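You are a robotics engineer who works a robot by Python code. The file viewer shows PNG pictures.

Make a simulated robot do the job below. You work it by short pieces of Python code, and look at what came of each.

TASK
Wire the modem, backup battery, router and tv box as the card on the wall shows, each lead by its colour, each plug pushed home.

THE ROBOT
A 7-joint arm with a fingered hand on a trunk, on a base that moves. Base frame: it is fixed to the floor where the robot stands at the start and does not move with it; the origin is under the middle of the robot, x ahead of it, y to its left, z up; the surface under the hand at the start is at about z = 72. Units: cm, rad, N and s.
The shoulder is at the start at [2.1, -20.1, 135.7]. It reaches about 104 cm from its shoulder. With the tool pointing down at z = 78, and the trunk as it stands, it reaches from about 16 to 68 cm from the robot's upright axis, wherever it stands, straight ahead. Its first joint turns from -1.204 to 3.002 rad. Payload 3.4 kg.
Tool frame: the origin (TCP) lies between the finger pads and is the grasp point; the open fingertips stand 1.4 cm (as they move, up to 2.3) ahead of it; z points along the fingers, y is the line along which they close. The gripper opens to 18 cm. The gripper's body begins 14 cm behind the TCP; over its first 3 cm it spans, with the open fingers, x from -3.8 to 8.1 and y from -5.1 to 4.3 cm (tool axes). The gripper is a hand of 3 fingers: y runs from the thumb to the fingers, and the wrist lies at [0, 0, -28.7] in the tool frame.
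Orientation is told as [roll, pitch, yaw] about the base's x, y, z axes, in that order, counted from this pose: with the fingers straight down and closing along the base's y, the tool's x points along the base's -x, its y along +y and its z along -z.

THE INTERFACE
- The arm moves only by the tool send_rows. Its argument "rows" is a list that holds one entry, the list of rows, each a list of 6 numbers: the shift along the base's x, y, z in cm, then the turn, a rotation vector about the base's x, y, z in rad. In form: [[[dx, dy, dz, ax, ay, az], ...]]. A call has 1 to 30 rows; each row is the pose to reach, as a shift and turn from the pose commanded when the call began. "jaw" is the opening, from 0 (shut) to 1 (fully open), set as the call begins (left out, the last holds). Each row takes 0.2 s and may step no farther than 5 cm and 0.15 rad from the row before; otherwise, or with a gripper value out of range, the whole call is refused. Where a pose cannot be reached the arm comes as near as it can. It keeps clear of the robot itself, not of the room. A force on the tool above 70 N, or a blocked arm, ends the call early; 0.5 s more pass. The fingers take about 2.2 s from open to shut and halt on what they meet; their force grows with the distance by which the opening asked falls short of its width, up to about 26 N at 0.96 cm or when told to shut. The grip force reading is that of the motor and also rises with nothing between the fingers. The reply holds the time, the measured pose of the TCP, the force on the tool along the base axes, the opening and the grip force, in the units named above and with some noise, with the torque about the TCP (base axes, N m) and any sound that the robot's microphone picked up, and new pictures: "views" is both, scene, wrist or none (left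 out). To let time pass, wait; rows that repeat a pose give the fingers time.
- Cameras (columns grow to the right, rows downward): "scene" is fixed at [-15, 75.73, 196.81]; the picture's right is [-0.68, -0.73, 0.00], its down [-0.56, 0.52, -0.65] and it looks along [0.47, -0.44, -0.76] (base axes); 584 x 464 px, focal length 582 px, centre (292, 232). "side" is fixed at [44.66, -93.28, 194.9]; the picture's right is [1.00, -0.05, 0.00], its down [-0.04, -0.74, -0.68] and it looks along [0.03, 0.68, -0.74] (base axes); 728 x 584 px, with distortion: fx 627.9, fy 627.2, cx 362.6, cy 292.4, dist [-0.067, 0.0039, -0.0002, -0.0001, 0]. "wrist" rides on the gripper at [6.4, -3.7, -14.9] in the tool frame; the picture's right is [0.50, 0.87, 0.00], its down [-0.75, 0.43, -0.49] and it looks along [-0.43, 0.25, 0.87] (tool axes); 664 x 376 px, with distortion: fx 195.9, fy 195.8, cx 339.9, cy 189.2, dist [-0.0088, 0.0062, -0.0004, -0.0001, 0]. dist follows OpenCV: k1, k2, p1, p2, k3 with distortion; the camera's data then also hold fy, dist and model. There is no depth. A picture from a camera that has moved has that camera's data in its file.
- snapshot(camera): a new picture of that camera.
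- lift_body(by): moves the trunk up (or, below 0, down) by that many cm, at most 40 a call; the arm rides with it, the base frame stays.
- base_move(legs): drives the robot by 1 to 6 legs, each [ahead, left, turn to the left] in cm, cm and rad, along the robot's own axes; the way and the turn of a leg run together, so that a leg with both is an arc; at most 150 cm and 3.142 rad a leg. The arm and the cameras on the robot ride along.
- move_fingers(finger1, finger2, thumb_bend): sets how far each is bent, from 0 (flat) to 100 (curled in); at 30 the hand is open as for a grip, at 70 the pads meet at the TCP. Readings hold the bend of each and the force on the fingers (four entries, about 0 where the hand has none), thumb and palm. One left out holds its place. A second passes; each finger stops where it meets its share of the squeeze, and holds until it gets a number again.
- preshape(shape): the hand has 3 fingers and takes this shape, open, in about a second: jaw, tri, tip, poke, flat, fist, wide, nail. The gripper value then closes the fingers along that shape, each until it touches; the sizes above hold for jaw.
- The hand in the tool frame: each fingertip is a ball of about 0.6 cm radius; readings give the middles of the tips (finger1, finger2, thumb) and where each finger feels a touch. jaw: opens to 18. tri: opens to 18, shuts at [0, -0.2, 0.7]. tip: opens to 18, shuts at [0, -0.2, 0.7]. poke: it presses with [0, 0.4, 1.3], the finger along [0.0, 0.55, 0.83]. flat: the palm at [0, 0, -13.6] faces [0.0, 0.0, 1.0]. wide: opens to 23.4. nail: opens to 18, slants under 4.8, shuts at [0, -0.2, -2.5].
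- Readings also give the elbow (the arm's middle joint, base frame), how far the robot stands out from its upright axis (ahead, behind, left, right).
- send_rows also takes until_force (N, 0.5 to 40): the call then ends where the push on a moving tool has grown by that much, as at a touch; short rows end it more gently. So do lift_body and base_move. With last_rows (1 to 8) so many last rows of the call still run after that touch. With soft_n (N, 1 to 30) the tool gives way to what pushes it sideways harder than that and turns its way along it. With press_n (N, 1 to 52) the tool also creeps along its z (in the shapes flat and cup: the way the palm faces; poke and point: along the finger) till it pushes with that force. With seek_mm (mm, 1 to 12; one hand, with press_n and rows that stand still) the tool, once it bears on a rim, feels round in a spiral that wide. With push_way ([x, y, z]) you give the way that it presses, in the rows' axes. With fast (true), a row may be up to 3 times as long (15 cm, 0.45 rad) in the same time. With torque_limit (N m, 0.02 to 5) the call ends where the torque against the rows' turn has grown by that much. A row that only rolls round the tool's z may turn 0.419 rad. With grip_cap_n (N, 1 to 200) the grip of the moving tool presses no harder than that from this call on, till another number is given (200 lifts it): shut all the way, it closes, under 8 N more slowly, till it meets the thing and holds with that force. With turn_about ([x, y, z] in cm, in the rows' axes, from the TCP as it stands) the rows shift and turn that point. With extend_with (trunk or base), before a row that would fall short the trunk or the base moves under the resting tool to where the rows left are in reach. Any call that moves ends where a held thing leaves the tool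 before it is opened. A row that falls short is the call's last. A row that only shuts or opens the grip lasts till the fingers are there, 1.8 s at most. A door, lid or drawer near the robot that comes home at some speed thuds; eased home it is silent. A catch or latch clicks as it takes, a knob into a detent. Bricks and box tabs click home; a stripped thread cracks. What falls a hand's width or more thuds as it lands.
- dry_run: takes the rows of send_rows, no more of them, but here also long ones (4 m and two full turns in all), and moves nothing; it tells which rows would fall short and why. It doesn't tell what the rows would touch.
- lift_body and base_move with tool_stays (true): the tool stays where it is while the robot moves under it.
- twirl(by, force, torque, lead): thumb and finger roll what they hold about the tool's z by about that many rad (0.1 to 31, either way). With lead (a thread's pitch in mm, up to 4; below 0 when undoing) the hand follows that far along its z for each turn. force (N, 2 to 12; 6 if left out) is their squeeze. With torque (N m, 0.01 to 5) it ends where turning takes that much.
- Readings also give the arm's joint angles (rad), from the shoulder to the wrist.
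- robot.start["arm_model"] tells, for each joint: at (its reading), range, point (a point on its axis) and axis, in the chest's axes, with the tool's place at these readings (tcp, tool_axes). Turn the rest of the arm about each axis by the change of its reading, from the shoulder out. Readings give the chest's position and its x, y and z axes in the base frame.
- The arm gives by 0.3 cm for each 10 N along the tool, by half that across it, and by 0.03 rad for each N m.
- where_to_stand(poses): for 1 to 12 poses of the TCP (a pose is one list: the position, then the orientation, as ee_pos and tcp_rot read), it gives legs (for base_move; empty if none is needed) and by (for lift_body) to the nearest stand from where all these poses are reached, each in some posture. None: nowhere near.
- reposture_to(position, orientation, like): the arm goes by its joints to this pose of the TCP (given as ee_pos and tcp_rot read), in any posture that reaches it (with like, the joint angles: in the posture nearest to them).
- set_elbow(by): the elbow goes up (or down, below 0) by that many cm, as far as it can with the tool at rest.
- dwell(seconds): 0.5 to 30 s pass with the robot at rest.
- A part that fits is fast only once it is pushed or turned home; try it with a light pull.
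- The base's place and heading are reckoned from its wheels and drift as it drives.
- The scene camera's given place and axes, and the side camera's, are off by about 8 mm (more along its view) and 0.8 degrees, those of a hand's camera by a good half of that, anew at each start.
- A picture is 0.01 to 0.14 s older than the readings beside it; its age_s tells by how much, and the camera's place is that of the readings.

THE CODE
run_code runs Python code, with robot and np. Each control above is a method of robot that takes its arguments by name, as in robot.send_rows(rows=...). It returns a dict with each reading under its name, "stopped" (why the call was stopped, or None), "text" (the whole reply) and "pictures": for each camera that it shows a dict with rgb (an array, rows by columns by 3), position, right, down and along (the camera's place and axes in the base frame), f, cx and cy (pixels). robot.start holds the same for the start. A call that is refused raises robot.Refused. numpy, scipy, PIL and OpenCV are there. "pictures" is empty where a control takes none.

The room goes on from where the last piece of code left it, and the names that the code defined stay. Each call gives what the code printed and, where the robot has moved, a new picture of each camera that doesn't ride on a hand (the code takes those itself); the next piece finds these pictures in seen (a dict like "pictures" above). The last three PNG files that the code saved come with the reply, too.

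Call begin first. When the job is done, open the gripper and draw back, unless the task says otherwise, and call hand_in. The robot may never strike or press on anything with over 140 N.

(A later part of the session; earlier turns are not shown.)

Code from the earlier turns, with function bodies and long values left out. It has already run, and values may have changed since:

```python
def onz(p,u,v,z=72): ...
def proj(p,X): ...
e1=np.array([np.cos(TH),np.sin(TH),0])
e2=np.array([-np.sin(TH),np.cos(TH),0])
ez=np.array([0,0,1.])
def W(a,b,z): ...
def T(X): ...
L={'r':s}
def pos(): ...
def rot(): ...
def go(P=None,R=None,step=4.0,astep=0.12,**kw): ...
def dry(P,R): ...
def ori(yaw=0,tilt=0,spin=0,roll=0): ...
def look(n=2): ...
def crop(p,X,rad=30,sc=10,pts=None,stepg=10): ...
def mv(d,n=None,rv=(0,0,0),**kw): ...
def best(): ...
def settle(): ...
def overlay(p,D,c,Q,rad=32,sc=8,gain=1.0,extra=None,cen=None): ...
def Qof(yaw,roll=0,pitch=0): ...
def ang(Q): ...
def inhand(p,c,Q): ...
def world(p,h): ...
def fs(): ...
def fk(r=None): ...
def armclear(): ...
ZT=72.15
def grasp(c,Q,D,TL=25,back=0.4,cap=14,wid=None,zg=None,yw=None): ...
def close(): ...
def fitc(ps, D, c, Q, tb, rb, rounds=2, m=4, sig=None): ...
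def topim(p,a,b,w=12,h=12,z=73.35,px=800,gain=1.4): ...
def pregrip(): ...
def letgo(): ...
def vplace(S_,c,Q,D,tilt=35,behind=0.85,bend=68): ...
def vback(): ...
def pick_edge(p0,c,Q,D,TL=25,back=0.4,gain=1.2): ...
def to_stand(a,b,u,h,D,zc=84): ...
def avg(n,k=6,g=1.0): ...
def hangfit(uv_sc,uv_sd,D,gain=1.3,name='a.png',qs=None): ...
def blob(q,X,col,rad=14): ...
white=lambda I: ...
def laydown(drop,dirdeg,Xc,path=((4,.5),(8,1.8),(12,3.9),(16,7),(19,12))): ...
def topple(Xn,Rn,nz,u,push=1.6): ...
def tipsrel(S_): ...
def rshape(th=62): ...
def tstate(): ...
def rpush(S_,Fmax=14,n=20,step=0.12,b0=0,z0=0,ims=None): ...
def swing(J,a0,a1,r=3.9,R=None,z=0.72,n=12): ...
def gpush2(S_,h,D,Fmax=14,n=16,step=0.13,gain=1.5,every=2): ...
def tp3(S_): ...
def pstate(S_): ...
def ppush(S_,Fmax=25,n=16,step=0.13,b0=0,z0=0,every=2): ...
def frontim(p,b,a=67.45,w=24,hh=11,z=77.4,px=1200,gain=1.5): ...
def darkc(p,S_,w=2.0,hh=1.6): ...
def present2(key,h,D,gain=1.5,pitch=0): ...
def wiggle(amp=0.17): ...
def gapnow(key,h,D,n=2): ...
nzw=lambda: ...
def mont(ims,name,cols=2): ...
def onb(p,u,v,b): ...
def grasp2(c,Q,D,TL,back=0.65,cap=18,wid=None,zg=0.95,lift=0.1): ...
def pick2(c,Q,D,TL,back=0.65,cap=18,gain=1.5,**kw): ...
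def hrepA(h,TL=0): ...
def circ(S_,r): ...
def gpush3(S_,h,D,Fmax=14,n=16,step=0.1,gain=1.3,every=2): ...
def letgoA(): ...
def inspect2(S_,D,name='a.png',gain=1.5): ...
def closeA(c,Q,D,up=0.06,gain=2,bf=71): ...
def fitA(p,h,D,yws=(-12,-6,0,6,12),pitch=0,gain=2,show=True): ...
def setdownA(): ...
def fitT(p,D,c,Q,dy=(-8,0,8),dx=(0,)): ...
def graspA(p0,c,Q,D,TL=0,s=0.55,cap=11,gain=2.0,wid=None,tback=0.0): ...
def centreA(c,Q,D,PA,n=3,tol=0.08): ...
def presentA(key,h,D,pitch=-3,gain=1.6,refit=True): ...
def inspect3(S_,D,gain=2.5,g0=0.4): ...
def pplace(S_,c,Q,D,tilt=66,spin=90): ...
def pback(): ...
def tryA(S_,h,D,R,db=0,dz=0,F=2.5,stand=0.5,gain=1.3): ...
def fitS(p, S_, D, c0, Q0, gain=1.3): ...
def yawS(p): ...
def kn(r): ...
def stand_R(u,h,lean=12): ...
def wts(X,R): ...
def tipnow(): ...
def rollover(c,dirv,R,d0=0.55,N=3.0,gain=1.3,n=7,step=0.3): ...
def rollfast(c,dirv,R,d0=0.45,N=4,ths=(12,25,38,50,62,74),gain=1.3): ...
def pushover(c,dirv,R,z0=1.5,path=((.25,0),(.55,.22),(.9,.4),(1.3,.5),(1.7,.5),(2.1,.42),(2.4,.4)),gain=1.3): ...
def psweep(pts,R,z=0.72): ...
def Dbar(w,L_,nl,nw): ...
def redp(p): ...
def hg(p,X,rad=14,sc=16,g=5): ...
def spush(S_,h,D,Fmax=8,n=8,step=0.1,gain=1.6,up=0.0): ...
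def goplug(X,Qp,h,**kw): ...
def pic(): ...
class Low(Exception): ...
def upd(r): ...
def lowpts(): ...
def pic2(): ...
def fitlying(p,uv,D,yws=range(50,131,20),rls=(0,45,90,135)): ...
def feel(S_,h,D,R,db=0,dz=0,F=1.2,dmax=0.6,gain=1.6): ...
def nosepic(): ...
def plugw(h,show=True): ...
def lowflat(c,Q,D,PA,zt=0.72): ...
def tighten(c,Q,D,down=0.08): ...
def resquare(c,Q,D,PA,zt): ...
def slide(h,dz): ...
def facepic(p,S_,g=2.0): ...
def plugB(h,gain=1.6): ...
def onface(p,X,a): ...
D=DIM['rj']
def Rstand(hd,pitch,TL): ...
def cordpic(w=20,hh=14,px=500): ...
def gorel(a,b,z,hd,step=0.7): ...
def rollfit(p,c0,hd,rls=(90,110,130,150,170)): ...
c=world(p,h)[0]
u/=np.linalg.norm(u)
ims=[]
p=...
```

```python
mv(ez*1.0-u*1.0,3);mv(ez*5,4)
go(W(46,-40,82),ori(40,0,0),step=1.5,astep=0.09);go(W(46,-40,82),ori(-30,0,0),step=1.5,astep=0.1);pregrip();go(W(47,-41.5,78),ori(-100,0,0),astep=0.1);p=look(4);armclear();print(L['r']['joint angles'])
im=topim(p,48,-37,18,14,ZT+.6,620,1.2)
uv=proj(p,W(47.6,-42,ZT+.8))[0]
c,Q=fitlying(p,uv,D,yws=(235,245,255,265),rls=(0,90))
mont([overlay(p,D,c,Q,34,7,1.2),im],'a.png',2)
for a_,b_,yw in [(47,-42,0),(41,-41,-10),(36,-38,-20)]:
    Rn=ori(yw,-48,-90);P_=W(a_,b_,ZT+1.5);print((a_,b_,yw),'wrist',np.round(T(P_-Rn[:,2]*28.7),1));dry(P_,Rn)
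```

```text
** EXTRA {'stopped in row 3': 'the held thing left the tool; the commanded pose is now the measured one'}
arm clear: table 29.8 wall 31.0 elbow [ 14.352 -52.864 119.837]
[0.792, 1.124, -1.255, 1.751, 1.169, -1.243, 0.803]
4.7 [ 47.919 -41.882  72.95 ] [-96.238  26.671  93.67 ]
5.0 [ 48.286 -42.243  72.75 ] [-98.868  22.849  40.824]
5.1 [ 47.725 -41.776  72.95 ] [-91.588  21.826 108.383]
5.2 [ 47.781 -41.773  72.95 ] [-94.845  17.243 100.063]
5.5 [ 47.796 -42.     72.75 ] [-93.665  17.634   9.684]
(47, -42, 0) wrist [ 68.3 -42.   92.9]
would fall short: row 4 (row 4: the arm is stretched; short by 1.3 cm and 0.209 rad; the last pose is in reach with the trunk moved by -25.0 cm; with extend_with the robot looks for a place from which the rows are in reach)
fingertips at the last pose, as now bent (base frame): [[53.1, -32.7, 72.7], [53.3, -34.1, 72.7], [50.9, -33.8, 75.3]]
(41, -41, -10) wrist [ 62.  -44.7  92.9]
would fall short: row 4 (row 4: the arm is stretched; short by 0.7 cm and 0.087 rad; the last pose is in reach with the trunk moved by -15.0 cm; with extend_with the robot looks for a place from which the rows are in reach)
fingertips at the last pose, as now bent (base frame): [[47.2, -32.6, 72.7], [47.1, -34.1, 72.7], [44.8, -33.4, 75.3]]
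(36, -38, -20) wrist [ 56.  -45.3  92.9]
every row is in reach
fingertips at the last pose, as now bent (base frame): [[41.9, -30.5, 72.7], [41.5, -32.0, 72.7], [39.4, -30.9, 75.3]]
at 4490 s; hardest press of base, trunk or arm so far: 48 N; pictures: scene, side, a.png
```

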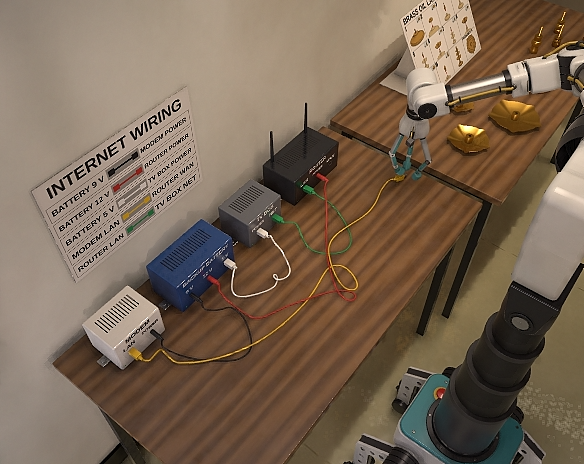

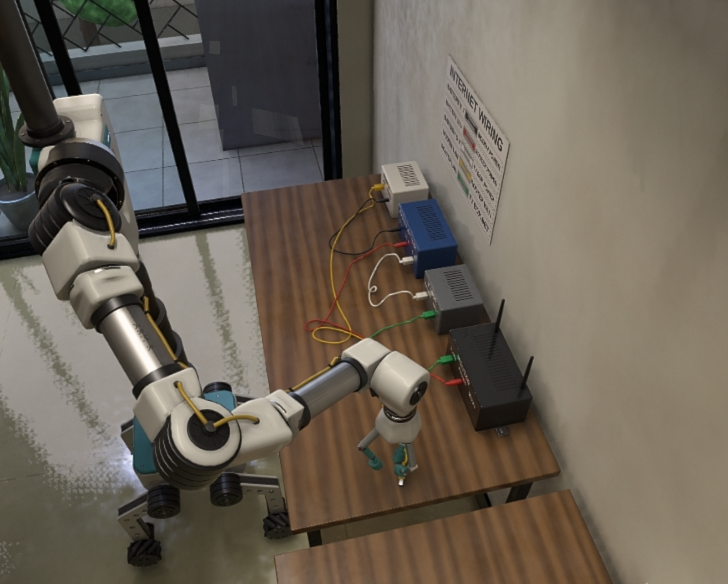

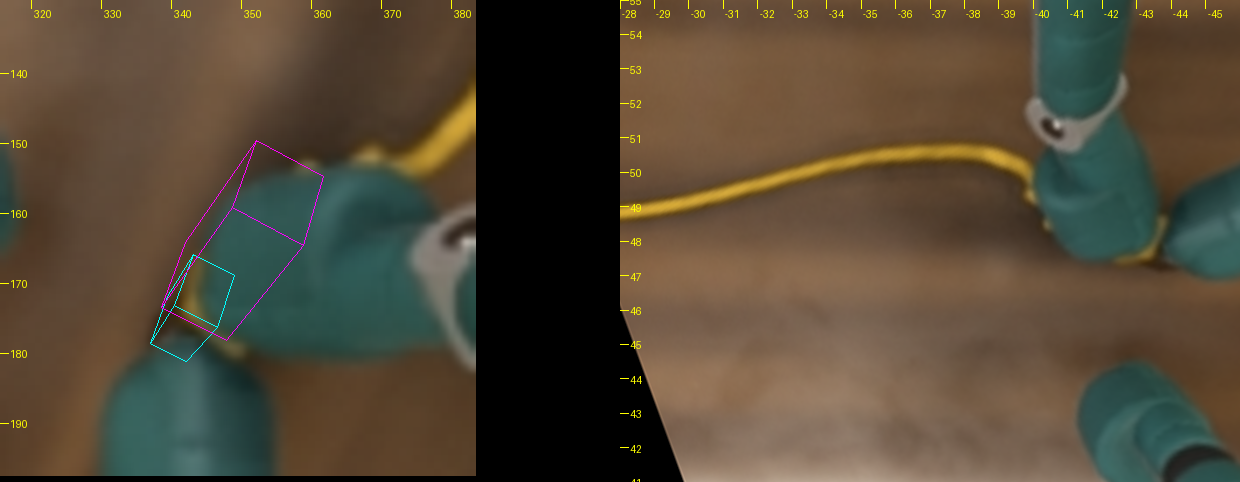

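```python
go(W(49.5,-42.5,77.5),ori(-110,0,0));p=look(4)
uv=proj(p,W(48.3,-42.2,ZT+.8))[0]
c,Q=fitlying(p,uv,D,yws=(235,245,255),rls=(90,))
c,Q,e=fitc([p],D,np.r_[c[:2],ZT+.775],Qof(ang(Q)[0],90,0),[e1,e2],[ez]);hd=ang(Q)[0]%360;print(T(c),hd,e)
mont([overlay(p,D,c,Q,34,7,1.2)],'a.png',1)
```

```text
7.9 [ 48.511 -42.035  72.95 ] [-113.172    4.108   89.489]
7.9 [ 48.512 -42.033  72.95 ] [-113.341    4.252   89.441]
8.0 [ 48.512 -42.036  72.95 ] [-113.133    4.285   89.552]
[ 48.507 -42.072  72.925] 246.3235065573739 8.162368649406448
at 4492 s; hardest press of base, trunk or arm so far: 48 N; pictures: scene, side, a.png
```

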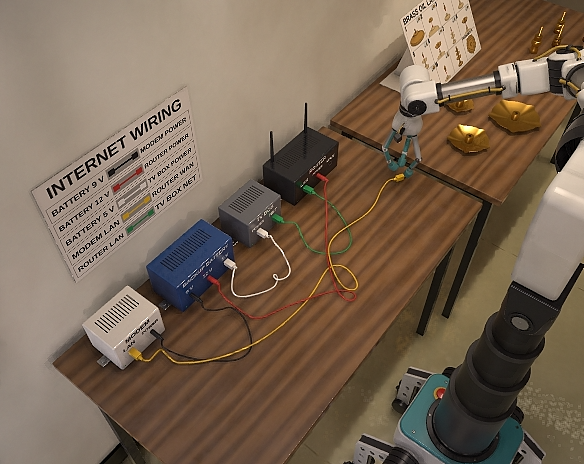

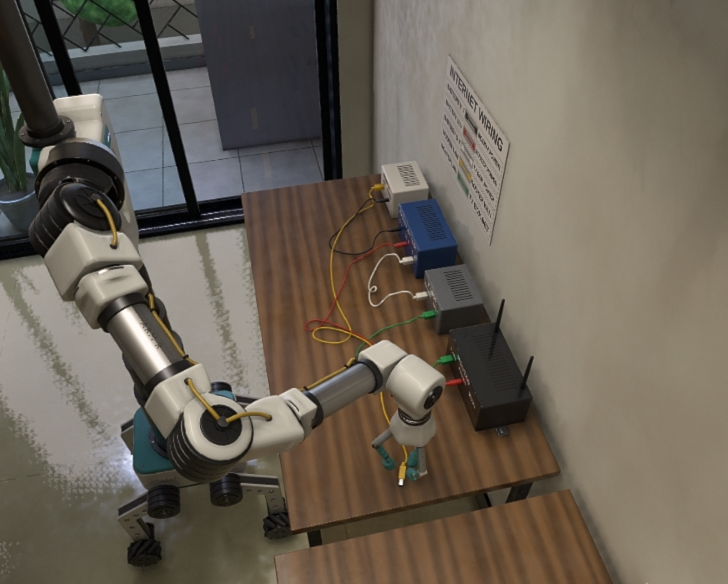

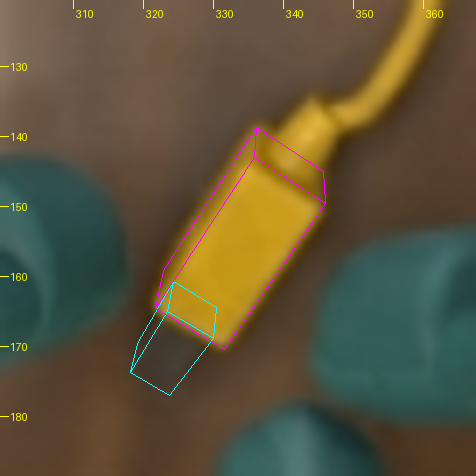

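```python
pa=grasp(c,Q,D,TL=0,back=0,cap=10,wid=D['t'],zg=ZT+1.38,yw=hd-360)
c1,Q1,e=fitc([pa],D,c,Q,[e1,e2],[ez]);print(inhand(pa,c1,Q1)[0])
pb=close();c2,Q2,e=fitc([pb],D,c1+pa['Rt'][:,1]*.1,Q1,[e1,e2],[ez]);h=inhand(pb,c2,Q2);print(h[0],ang(Q2))
mv(ez*1.2,5);p=look();fs();ims=[overlay(p,D,*world(p,h),30,7,1.3)]
goplug(W(43,-41,ZT+6),Qof(246,90,0),h,step=0.8);goplug(W(37.5,-39,ZT+6),Qof(248,90,0),h,step=0.8);goplug(W(36,-41,ZT+2.0),Qof(249,90,0),h,step=0.6)
ims.append(cordpic(22,16,580));fs();armclear()
X=W(36,-41,ZT+2.0);Rn=Qof(249,42,0)@h[1].T;dry(X-Rn@h[0],Rn);print(T(Rn[:,2]),T(Rn[:,1]))
mont(ims,'a.png',2)
```

```text
at grasp [0.011 0.008 0.077]
ff [0.1, 0.0, 0.0] gf 0.1 tips [[0.78, 0.39, 0.77], [-0.75, 0.36, 0.91], [-0.02, -3.08, 0.66]] touch None F [-0.361  0.083 -0.01 ]
[-0.063 -1.041  1.402]
ff [3.1, 3.0, 0.1] gf 5.8 tips [[0.6, 0.26, 0.76], [-0.71, 0.13, 0.67], [-0.03, -1.82, 0.87]] touch [[0.45, -0.09, 0.8], [-0.68, -0.21, 0.76], [0.04, -1.54, 0.81]] F [ 0.214  0.064 -0.03 ]
[-0.096 -0.878  1.401] [-118.045    0.      90.   ]
ff [3.1, 3.2, 0.1] gf 5.9 tips [[0.6, 0.26, 0.76], [-0.71, 0.13, 0.67], [-0.05, -2.02, 0.99]] touch [[0.41, -0.14, 0.73], [-0.6, -0.15, 0.69], [-0.02, -1.51, 0.89]] F [-0.262  0.187 -0.45 ]
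ff [3.3, 3.2, 0.0] gf 5.5 tips [[0.4, 0.35, 0.88], [-0.71, 0.13, 0.67], [-0.05, -2.02, 0.99]] touch [[0.37, -0.06, 0.78], [-0.54, -0.26, 0.68], [0.03, -1.49, 0.88]] F [ 0.033 -0.046 -0.42 ]
arm clear: table 27.2 wall 41.1 elbow [  8.282 -55.66  122.325]
every row is in reach
fingertips at the last pose, as now bent (base frame): [[43.8, -33.9, 73.8], [43.6, -35.0, 73.9], [42.1, -34.1, 75.4]]
[-0.691  0.268 -0.671] [ 0.652 -0.17  -0.739]
at 4513 s; hardest press of base, trunk or arm so far: 48 N; pictures: scene, side, a.png
```

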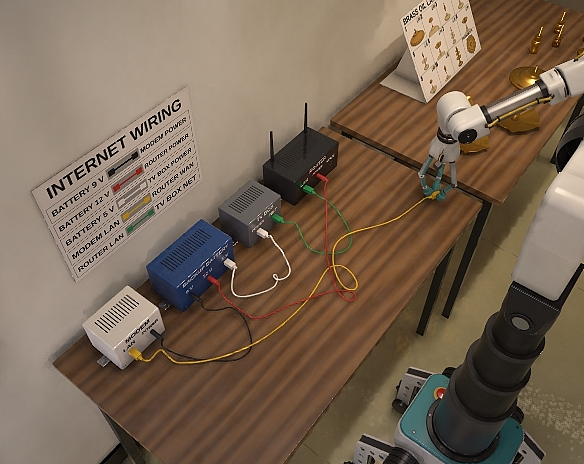

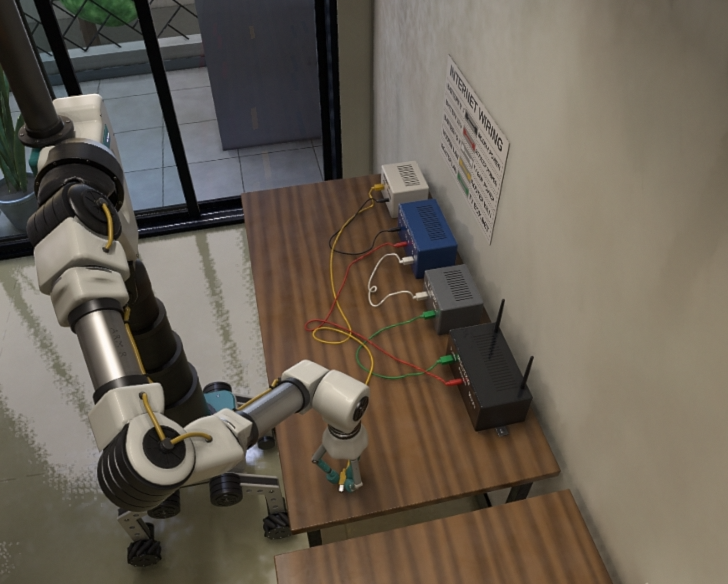

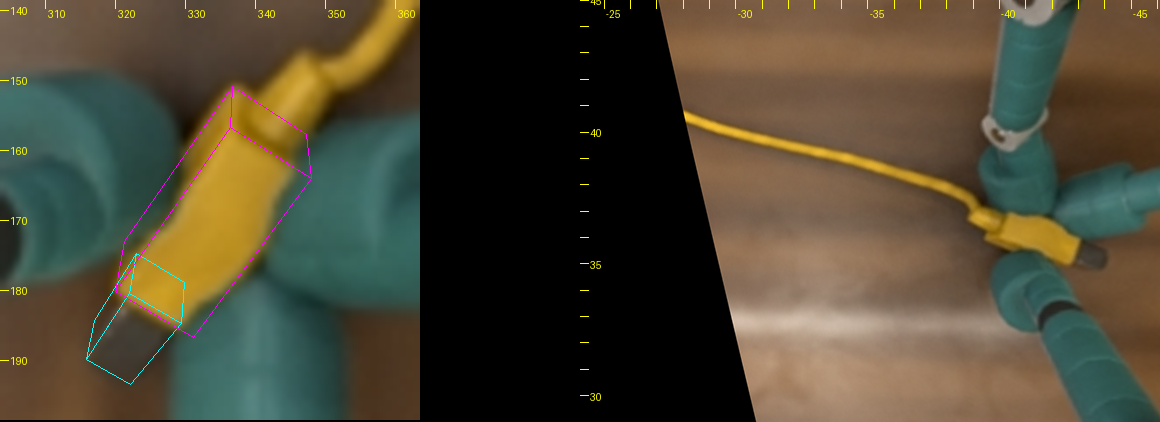

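```python
X=W(36,-40.6,ZT+2.0)
for rl in (75,60):
    goplug(X,Qof(252,rl,0),h,step=0.6,astep=0.06);armclear();print(L['r']['joint angles'])
pts,ax,tc=fk();print([np.round(T(q),1) for q in pts[3:]],np.round(T(ax[5]),2));fs()
ps=seen['scene'];print('card foot',[np.round(T(onz(ps,*uv,ZT)),1) for uv in [(426,102),(480,48),(381,82)]])
```

```text
arm clear: table 26.2 wall 33.8 elbow [ 12.904 -53.356 119.735]
[0.738, 1.155, -1.271, 1.759, 1.354, -1.332, 0.806]
arm clear: table 22.9 wall 26.9 elbow [ 18.325 -49.451 116.777]
[0.82, 0.97, -1.262, 1.405, 1.548, -1.576, 0.602]
[array([ 18.3, -49.5, 116.8]), array([ 28.7, -48. , 111.4]), array([ 50.9, -44.7, 100.1]), array([ 48.3, -43.8,  95.4])] [ 0.28 -0.91 -0.31]
ff [3.4, 3.1, 0.0] gf 6.0 tips [[0.4, 0.35, 0.88], [-0.71, 0.13, 0.67], [-0.05, -2.02, 0.99]] touch [[0.42, -0.1, 0.76], [-0.62, -0.22, 0.64], [-0.02, -1.5, 0.89]] F [-1.311  0.632  0.5  ]
card foot [array([ 61.1, -81.5,  72.2]), array([  61. , -123.6,   72.2]), array([ 79.6, -82. ,  72.2])]
at 4517 s; hardest press of base, trunk or arm so far: 48 N; pictures: scene, side
```

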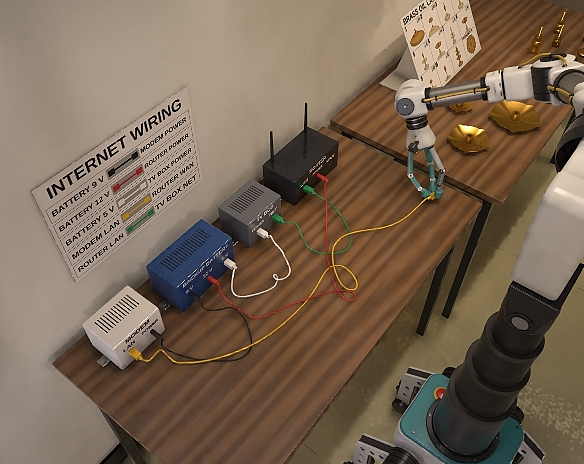

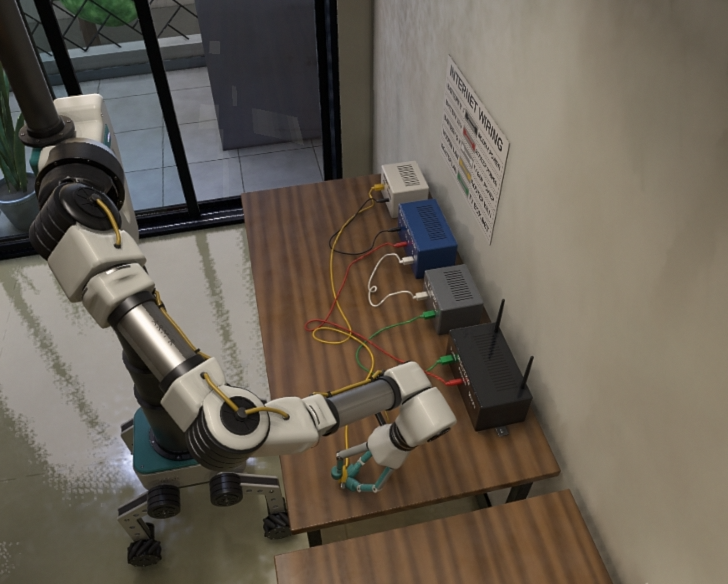

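```python
print(np.round(T(upd(robot.dwell(seconds=1))['mean force']),1))
goplug(X,Qof(252,42,0),h,step=0.6,astep=0.05);armclear();print(L['r']['joint angles'])
settle();F0=np.array(upd(robot.dwell(seconds=1))['mean force']);print(F0);fs()
P,Rt=best();mv(ez*(1.35-(T(P+Rt@h[0])[2]-ZT)),3)
for k in range(12):
    mv(-ez*0.07,1);r=upd(robot.dwell(seconds=0.6));P,Rt=best();z=T(P+Rt@h[0])[2]-ZT;print(round(z,2),np.round(r['mean force'],1),r['touch'],r['finger forces'])
    if r['mean force'][2]>0.7 or z<0.75 or max(r['finger forces'][:2])>4.2: break
p=look(2);mont([crop(dict(p,rgb=p['rgb']*1.3),world(p,h)[0],34,7)],'a.png',1)
```

```text
[0.3 0.  0. ]
arm clear: table 17.0 wall 19.5 elbow [ 27.049 -39.16  113.158]
[0.922, 0.611, -1.302, 0.686, 1.606, -1.869, 0.271]
[ 0.16 -0.16 -0.08]
ff [3.3, 3.1, 0.0] gf 6.1 tips [[0.4, 0.35, 0.88], [-0.71, 0.13, 0.67], [-0.05, -2.02, 0.99]] touch [[0.38, -0.16, 0.79], [-0.56, -0.2, 0.72], [0.1, -1.51, 0.87]] F [ 0.13  -0.185 -0.08 ]
1.31 [0.2 0.4 0. ] [[0.43, -0.06, 0.82], [-0.53, -0.21, 0.7], [0.01, -1.47, 0.87]] [3.4, 3.1, 0.0, 0.0, 5.1, 0.0]
1.17 [ 0.2  0.1 -0.2] [[0.42, -0.09, 0.79], [-0.53, -0.21, 0.72], [0.01, -1.51, 0.93]] [3.3, 3.1, 0.1, 0.0, 5.2, 0.0]
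0.98 [-0.2  0.1  0.2] [[0.43, -0.03, 0.83], [-0.61, -0.24, 0.66], [0.02, -1.53, 0.88]] [3.2, 3.0, 0.1, 0.0, 5.3, 0.0]
1.17 [-0.1 -1.4  4.5] [[0.61, -0.02, 0.8], [-0.34, 0.57, 1.11], [-0.03, -1.25, 0.94]] [1.9, 7.3, 0.1, 0.0, 3.8, 0.0]
at 4528 s; hardest press of base, trunk or arm so far: 48 N; pictures: scene, side, a.png
```

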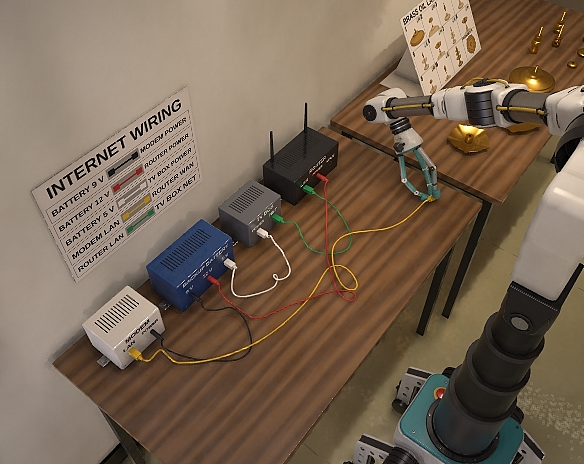

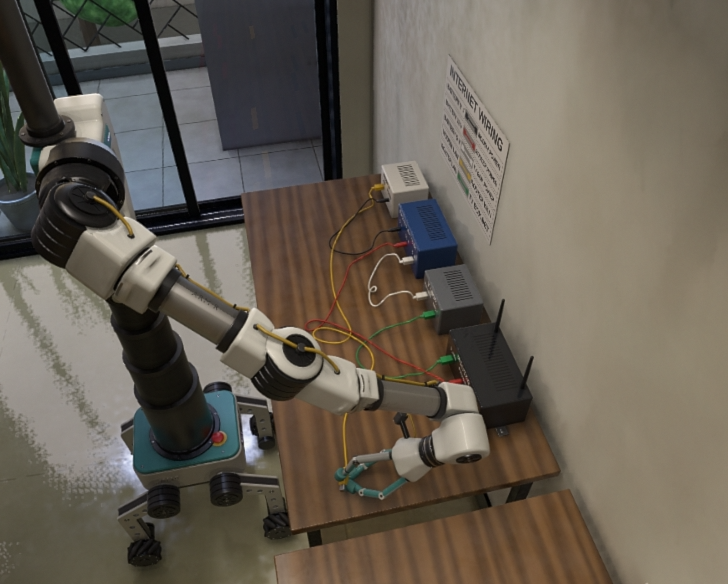

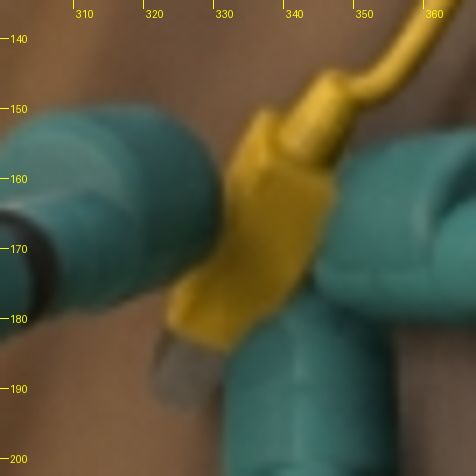

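```python
c=world(p,h)[0];ims=[]
for tb in (65.4,64.6,64.0,63.6):
    upd(robot.move_fingers(thumb_bend=tb));settle();fs();print(tb,L['r']['finger forces'])
    if L['r']['finger forces'][4]<0.35: break
p=look(2);ims.append(crop(dict(p,rgb=p['rgb']*1.3),c,30,6))
u=rot()[:,2].copy();u[2]=0;u/=np.linalg.norm(u)
for k in range(5):
    mv(-u*0.4,2);settle();fs();p=look(2);ims.append(crop(dict(p,rgb=p['rgb']*1.3),c,30,6))
print(L['r']['joint angles']);armclear()
mont(ims,'a.png',3)
```

```text
ff [3.2, 3.3, 0.0] gf 3.9 tips [[0.57, 0.36, 0.67], [-0.47, 0.24, 0.81], [0.04, -2.15, 0.83]] touch [[0.42, -0.02, 0.87], [-0.06, 0.51, 1.2], [0.03, -1.57, 0.83]] F [ 0.5   -0.046  2.6  ]
65.4 [3.2, 3.3, 0.0, 0.1, 2.2, 0.0]
ff [0.0, 3.5, 0.1] gf 2.4 tips [[0.73, 0.4, 0.8], [-0.39, 0.24, 0.88], [0.01, -2.07, 0.72]] touch [None, [-0.24, 0.48, 1.19], [0.0, -1.41, 0.68]] F [ 0.56  -0.168  1.69 ]
64.6 [0.0, 3.5, 0.1, 0.0, 1.2, 0.0]
ff [0.0, 3.3, 0.1] gf 2.4 tips [[0.56, 0.26, 0.69], [-0.39, 0.24, 0.88], [-0.03, -2.21, 0.72]] touch [None, [-0.17, 0.47, 1.17], [-0.04, -1.52, 0.68]] F [0.297 0.192 2.16 ]
64.0 [0.0, 3.3, 0.1, 0.1, 0.6, 0.1]
ff [0.1, 2.7, 0.1] gf 1.9 tips [[0.68, 0.42, 0.86], [-0.39, 0.24, 0.88], [0.03, -2.24, 0.7]] touch [None, [-0.06, 0.45, 1.27], None] F [ 0.38  -0.563  2.05 ]
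63.6 [0.1, 2.7, 0.1, 0.1, 0.3, 0.1]
ff [0.1, 2.5, 0.0] gf 1.6 tips [[0.72, 0.28, 0.72], [-0.39, 0.24, 0.88], [0.02, -2.2, 0.69]] touch [None, [-0.1, 0.42, 1.22], None] F [-0.701  0.466  2.09 ]
** EXTRA {'out of reach, approached as far as the arm can': 'row 2 (row 2: the arm is stretched; short by 0.4 cm and 0.0 rad)'}
ff [0.0, 0.0, 0.1] gf 0.1 tips [[0.71, 0.35, 0.8], [-0.43, 0.44, 0.85], [0.02, -2.25, 0.67]] touch None F [ 0.182 -0.062  0.43 ]
ff [0.0, 0.0, 0.0] gf 0.1 tips [[0.71, 0.35, 0.8], [-0.42, 0.54, 0.8], [0.02, -2.25, 0.67]] touch None F [-0.022  0.166  0.36 ]
** EXTRA {'out of reach, approached as far as the arm can': 'row 1 (row 1: the arm is stretched; short by 0.4 cm and 0.0 rad)'}
ff [0.0, 0.1, 0.0] gf 0.1 tips [[0.71, 0.35, 0.8], [-0.42, 0.54, 0.8], [0.02, -2.25, 0.67]] touch None F [-0.013  0.043  0.56 ]
** EXTRA {'out of reach, approached as far as the arm can': 'row 2 (row 2: the arm is stretched; short by 0.4 cm and 0.0 rad)'}
ff [0.0, 0.0, 0.1] gf 0.0 tips [[0.71, 0.35, 0.8], [-0.42, 0.54, 0.8], [0.02, -2.25, 0.67]] touch None F [ 0.209 -0.026  0.04 ]
[0.969, 0.466, -1.356, 0.38, 1.588, -1.861, 0.11]
arm clear: table 16.3 wall 17.6 elbow [ 30.106 -34.015 112.674]
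at 4550 s; hardest press of base, trunk or arm so far: 48 N; pictures: scene, side, a.png
```

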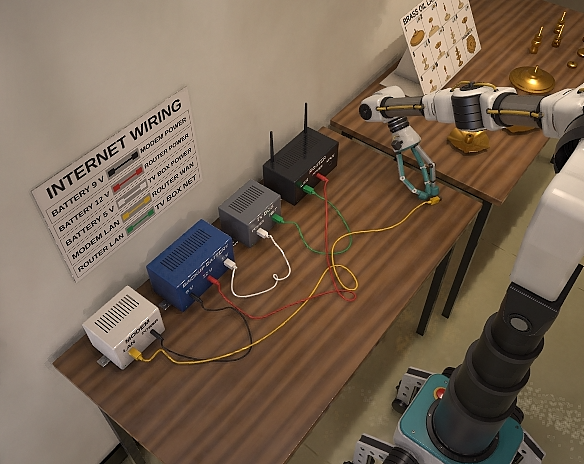

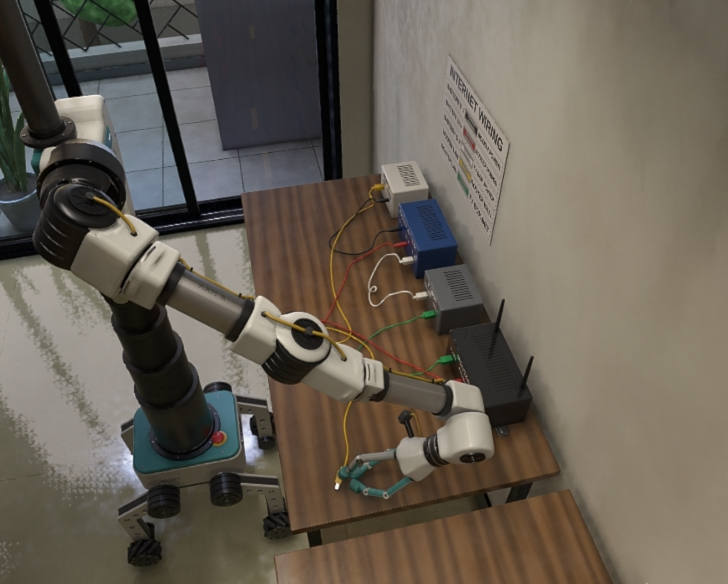

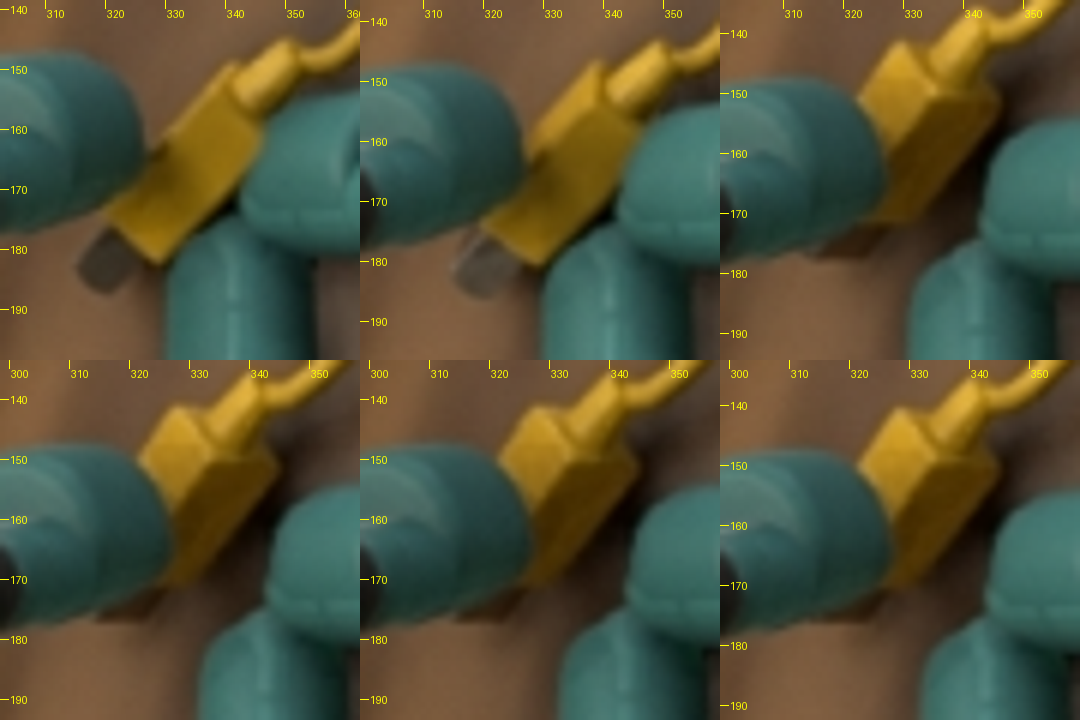

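```python
print(T(pos()))
mv(ez*4,5);go(W(36,-41,80),ori(-108,0,0),step=1.0,astep=0.08);pregrip();go(W(36.3,-41.3,77.5),ori(-108,0,0));p=look(4);armclear()
im=topim(p,36,-37,18,14,ZT+.6,620,1.2)
uv=proj(p,W(35,-40.7,ZT+.8))[0]
c,Q=fitlying(p,uv,D,yws=(235,245,255,265),rls=(0,90))
mont([overlay(p,D,c,Q,34,7,1.2),im],'a.png',2)
```

```text
[ 38.574 -41.177  73.75 ]
arm clear: table 29.4 wall 41.7 elbow [  7.246 -56.213 123.473]
7.2 [ 35.517 -39.983  72.95 ] [-116.858    2.175   89.97 ]
7.3 [ 35.52  -39.987  72.95 ] [-116.879    2.126   90.476]
7.3 [ 35.51  -40.007  72.95 ] [-117.112    0.491   90.711]
7.3 [ 35.515 -39.991  72.95 ] [-116.806    2.326   90.487]
8.7 [ 35.3   -40.051  72.75 ] [-118.826   -3.984  -20.408]
at 4558 s; hardest press of base, trunk or arm so far: 48 N; pictures: scene, side, a.png
```

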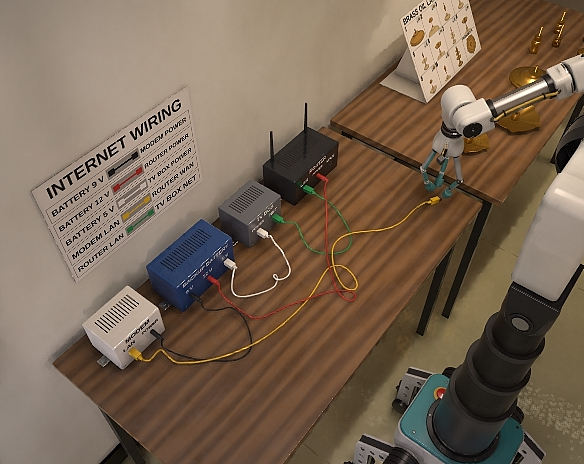

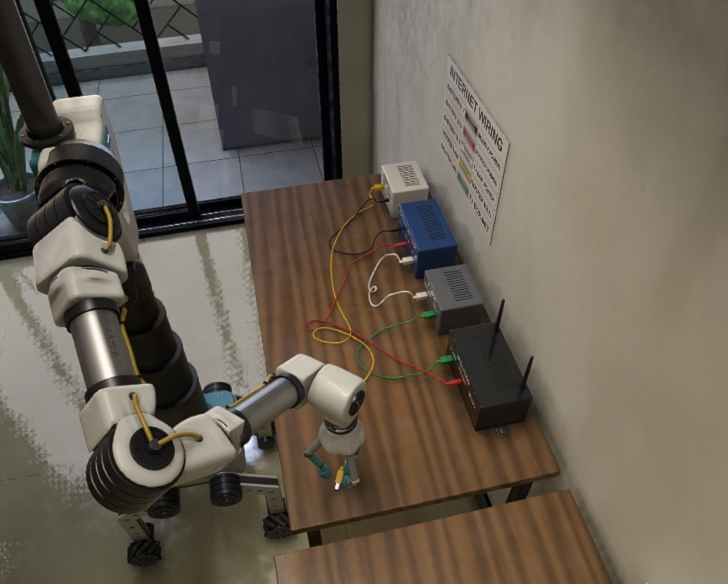

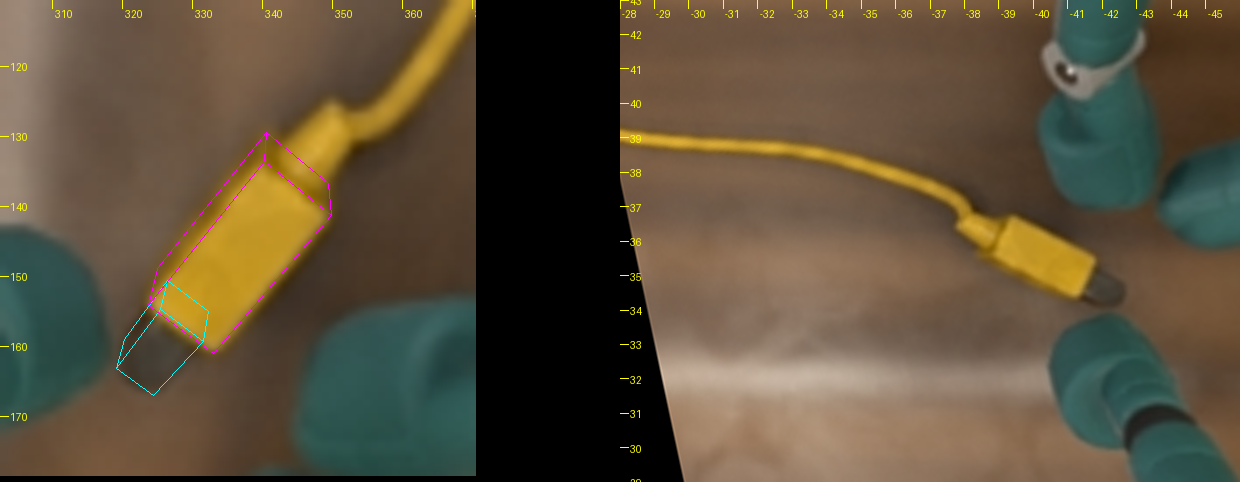

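```python
c,Q,e=fitc([p],D,np.r_[c[:2],ZT+.775],Qof(ang(Q)[0],90,0),[e1,e2],[ez]);hd=ang(Q)[0]%360;print(T(c),hd,e)
go(c+ez*5,ori(-30,0,0),astep=.12);go(c+ez*5,ori(hd-180,0,0),astep=.12);p=look(3)
c,Q,e=fitc([p],D,c,Q,[e1,e2],[ez]);hd=ang(Q)[0]%360;print(T(c),hd,e)
pa=grasp(c,Q,D,TL=0,back=0,cap=12,wid=D['t'],zg=ZT+1.36,yw=hd-180)
c1,Q1,e=fitc([pa],D,c,Q,[e1,e2],[ez]);print(inhand(pa,c1,Q1)[0])
pb=close();c2,Q2,e=fitc([pb],D,c1+pa['Rt'][:,1]*.1,Q1,[e1,e2],[ez]);h=inhand(pb,c2,Q2);print(h[0],ang(Q2))
mv(ez*1.2,5);p=look();fs();ims=[overlay(p,D,*world(p,h),30,7,1.3)]
goplug(W(43,-37,ZT+12),Qof(258,90,0),h,step=1.0);goplug(W(48,-29,ZT+26),Qof(268,90,0),h,step=1.0);settle();fs();armclear()
for rl,z,b_ in ((180,26,-29),(190,24,-31),(180,11,-40)):
    Rn=Qof(268,rl,0)@h[1].T;dry(W(48,b_,ZT+z)-Rn@h[0],Rn)
mont(ims,'a.png',1)
```

```text
[ 35.513 -40.004  72.925] 242.77001489549815 7.307011174515713
[ 35.438 -40.078  72.925] 245.71084023370287 16.312921858551377
at grasp [ 0.058  0.01  -0.007]
ff [0.0, 0.0, 0.0] gf 0.0 tips [[0.71, 0.48, 0.72], [-0.74, 0.39, 0.75], [-0.04, -3.09, 0.7]] touch None F [ 0.191  0.403 -0.02 ]
[-0.014 -0.891  1.298]
ff [4.5, 2.9, 0.0] gf 6.7 tips [[0.46, 0.26, 0.79], [-0.52, 0.25, 0.59], [-0.09, -1.89, 0.86]] touch [[0.54, -0.08, 0.77], [-0.54, -0.17, 0.67], [-0.02, -1.49, 0.9]] F [-0.592  0.336  0.86 ]
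[-0.008 -0.803  1.331] [-115.032    0.      90.   ]
ff [4.2, 2.8, 0.1] gf 6.5 tips [[0.56, 0.16, 0.72], [-0.52, 0.25, 0.59], [-0.09, -1.89, 0.86]] touch [[0.55, -0.24, 0.79], [-0.49, -0.18, 0.7], [0.0, -1.53, 0.92]] F [-0.11   0.303 -0.52 ]
ff [4.1, 2.8, 0.1] gf 6.3 tips [[0.56, 0.16, 0.72], [-0.52, 0.25, 0.59], [-0.09, -1.89, 0.86]] touch [[0.51, -0.13, 0.82], [-0.47, -0.2, 0.79], [0.07, -1.49, 0.9]] F [ 0.285 -0.11  -0.32 ]
arm clear: table 45.4 wall 30.8 elbow [ 19.165 -52.322 126.351]
every row is in reach
fingertips at the last pose, as now bent (base frame): [[51.7, -21.1, 97.1], [51.4, -20.0, 97.1], [51.7, -20.5, 99.2]]
every row is in reach
fingertips at the last pose, as now bent (base frame): [[52.3, -23.1, 95.0], [51.9, -21.9, 95.0], [51.9, -22.5, 97.1]]
every row is in reach
fingertips at the last pose, as now bent (base frame): [[53.6, -32.0, 82.1], [53.3, -30.8, 82.1], [53.6, -31.3, 84.2]]
at 4586 s; hardest press of base, trunk or arm so far: 48 N; pictures: scene, side, a.png
```

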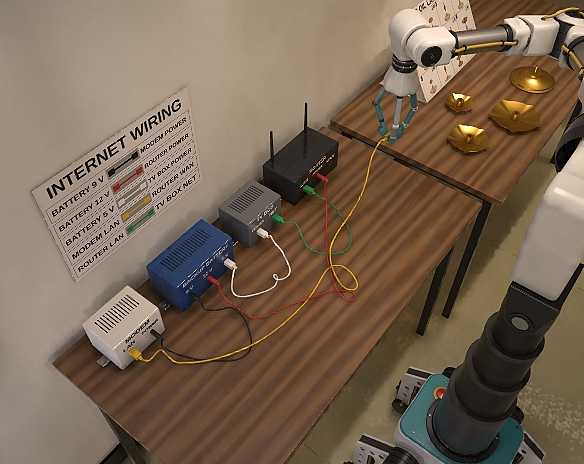

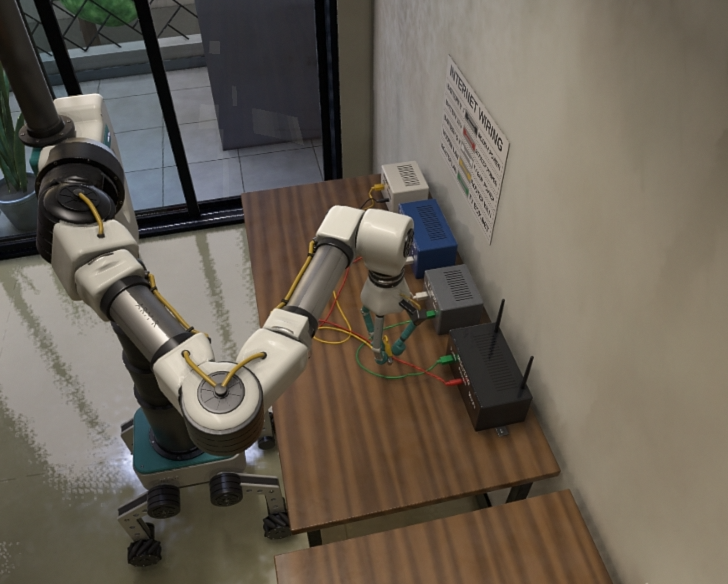

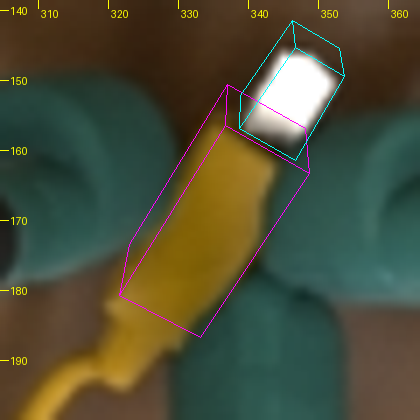

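```python
X=W(48,-29,ZT+26)
for rl in (125,155,180,200):
    goplug(X,Qof(268,rl,0),h,step=1.5,astep=0.08);armclear()
settle();fs();print(L['r']['joint angles'],[np.round(T(q),1) for q in fk()[0][3:]])
p=look(2);mont([crop(dict(p,rgb=p['rgb']*1.3),world(p,h)[0],90,3)],'a.png',1)
```

```text
arm clear: table 40.8 wall 47.9 elbow [  8.283 -56.793 128.189]
arm clear: table 33.3 wall 57.5 elbow [  8.135 -56.693 127.078]
arm clear: table 99.0 wall 59.9 elbow [ 12.107 -54.002 120.586]
arm clear: table 6.0 wall 56.4 elbow [ 14.779 -50.122 114.598]
ff [4.0, 3.3, 0.0] gf 6.0 tips [[0.56, 0.16, 0.72], [-0.52, 0.25, 0.59], [-0.09, -1.89, 0.86]] touch [[0.51, -0.22, 0.84], [-0.45, -0.26, 0.73], [0.01, -1.51, 0.96]] F [ 0.178 -0.264  0.   ]
[0.756, 0.993, -2.047, 1.653, -1.351, -1.735, -0.628] [array([ 14.8, -50.2, 114.6]), array([ 17.6, -46.5, 103.8]), array([ 20. , -27.7,  87.4]), array([ 25.2, -27.8,  89.3])]
at 4596 s; hardest press of base, trunk or arm so far: 48 N; pictures: scene, side, a.png
```

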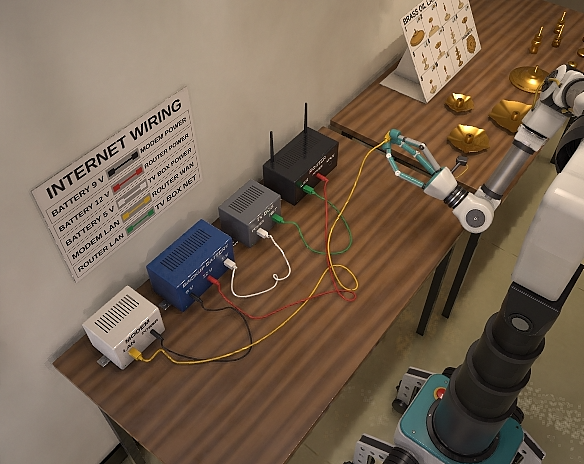

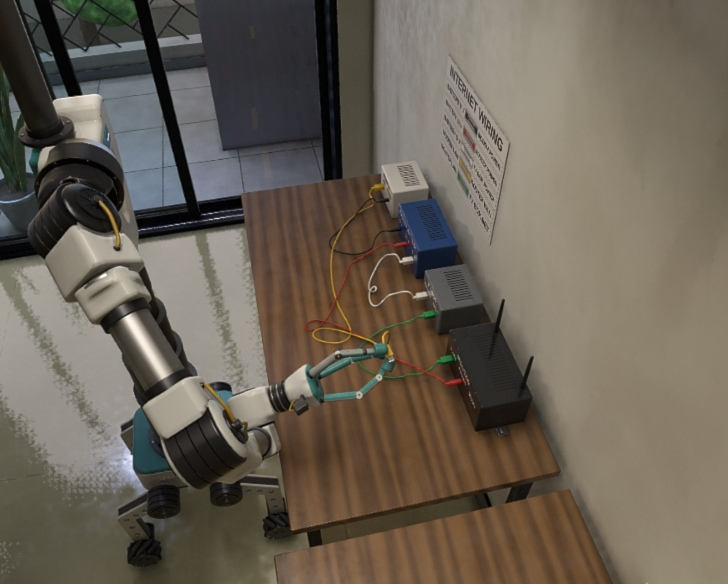

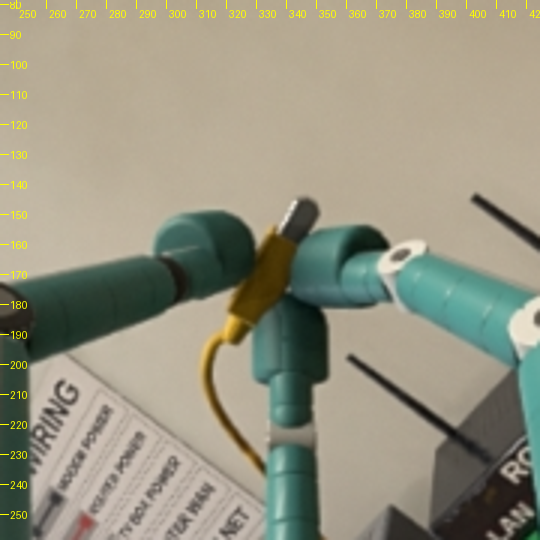

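```python
for b_,z,ph in [(-33,21,100),(-36.5,15.5,90),(-39,10.5,80),(-41,5.8,70),(-42,2.6,60),(-42.3,2.0,51)]:
    goplug(W(48,b_,ZT+z),Qof(267,90+ph,0),h,step=1.0,astep=0.05);armclear()
settle();fs()
P,Rt=best();mv(ez*(1.35-(T(P+Rt@h[0])[2]-ZT)),3)
for k in range(12):
    mv(-ez*0.07,1);r=upd(robot.dwell(seconds=0.6));P,Rt=best();z=T(P+Rt@h[0])[2]-ZT;print(round(z,2),np.round(r['mean force'],1),r['touch'],r['finger forces'])
    if r['mean force'][2]>0.7 or z<0.75: break
p=look(2);mont([crop(dict(p,rgb=p['rgb']*1.3),world(p,h)[0],60,4)],'a.png',1)
```

```text
arm clear: table 6.0 wall 59.0 elbow [ 12.838 -51.661 115.8  ]
arm clear: table 99.0 wall 59.8 elbow [ 12.036 -52.78  117.266]
arm clear: table 99.0 wall 59.7 elbow [ 11.308 -53.457 118.212]
arm clear: table 10.7 wall 58.5 elbow [ 11.261 -53.983 119.452]
arm clear: table 9.0 wall 56.4 elbow [ 10.703 -54.38  120.21 ]
arm clear: table 11.7 wall 53.8 elbow [ 10.212 -55.146 122.094]
ff [3.9, 3.2, 0.0] gf 6.3 tips [[0.56, 0.16, 0.72], [-0.52, 0.25, 0.59], [-0.09, -1.89, 0.86]] touch [[0.46, -0.29, 0.82], [-0.53, -0.26, 0.71], [0.0, -1.46, 0.87]] F [ 0.076  0.261 -0.16 ]
1.47 [-0.2  0.2  0.1] [[0.5, -0.21, 0.83], [-0.55, -0.24, 0.71], [-0.07, -1.46, 0.87]] [3.9, 3.2, 0.1, 0.0, 6.0, 0.1]
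1.29 [0.3 0.  0.1] [[0.43, -0.16, 0.83], [-0.53, -0.21, 0.57], [0.04, -1.49, 0.88]] [3.9, 3.2, 0.1, 0.1, 6.0, 0.0]
1.29 [-0.   0.1 -0.2] [[0.51, -0.23, 0.81], [-0.5, -0.22, 0.67], [-0.03, -1.49, 0.91]] [3.9, 3.2, 0.0, 0.1, 6.0, 0.0]
1.19 [ 0.4 -0.  -0.1] [[0.48, -0.24, 0.8], [-0.52, -0.22, 0.65], [0.01, -1.57, 0.95]] [3.9, 3.2, 0.0, 0.0, 6.1, 0.0]
1.02 [-0.3  0.  -0.2] [[0.52, -0.18, 0.85], [-0.52, -0.21, 0.66], [0.0, -1.45, 0.92]] [3.9, 3.1, 0.0, 0.0, 5.9, 0.0]
0.96 [-0.2  0.2 -0.1] [[0.45, -0.18, 0.8], [-0.47, -0.22, 0.64], [0.03, -1.44, 0.86]] [4.0, 3.2, 0.1, 0.0, 6.0, 0.0]
0.94 [-0.2 -0.3 -0. ] [[0.5, -0.23, 0.81], [-0.5, -0.15, 0.74], [0.02, -1.47, 0.95]] [4.1, 3.2, 0.0, 0.0, 6.1, 0.0]
1.14 [0.2 0.  2.6] [[0.43, 0.51, 1.1], [-0.56, 0.45, 0.91], [0.02, -1.39, 0.85]] [3.7, 7.5, 0.0, 0.0, 3.9, 0.0]
at 4616 s; hardest press of base, trunk or arm so far: 48 N; pictures: scene, side, a.png
```

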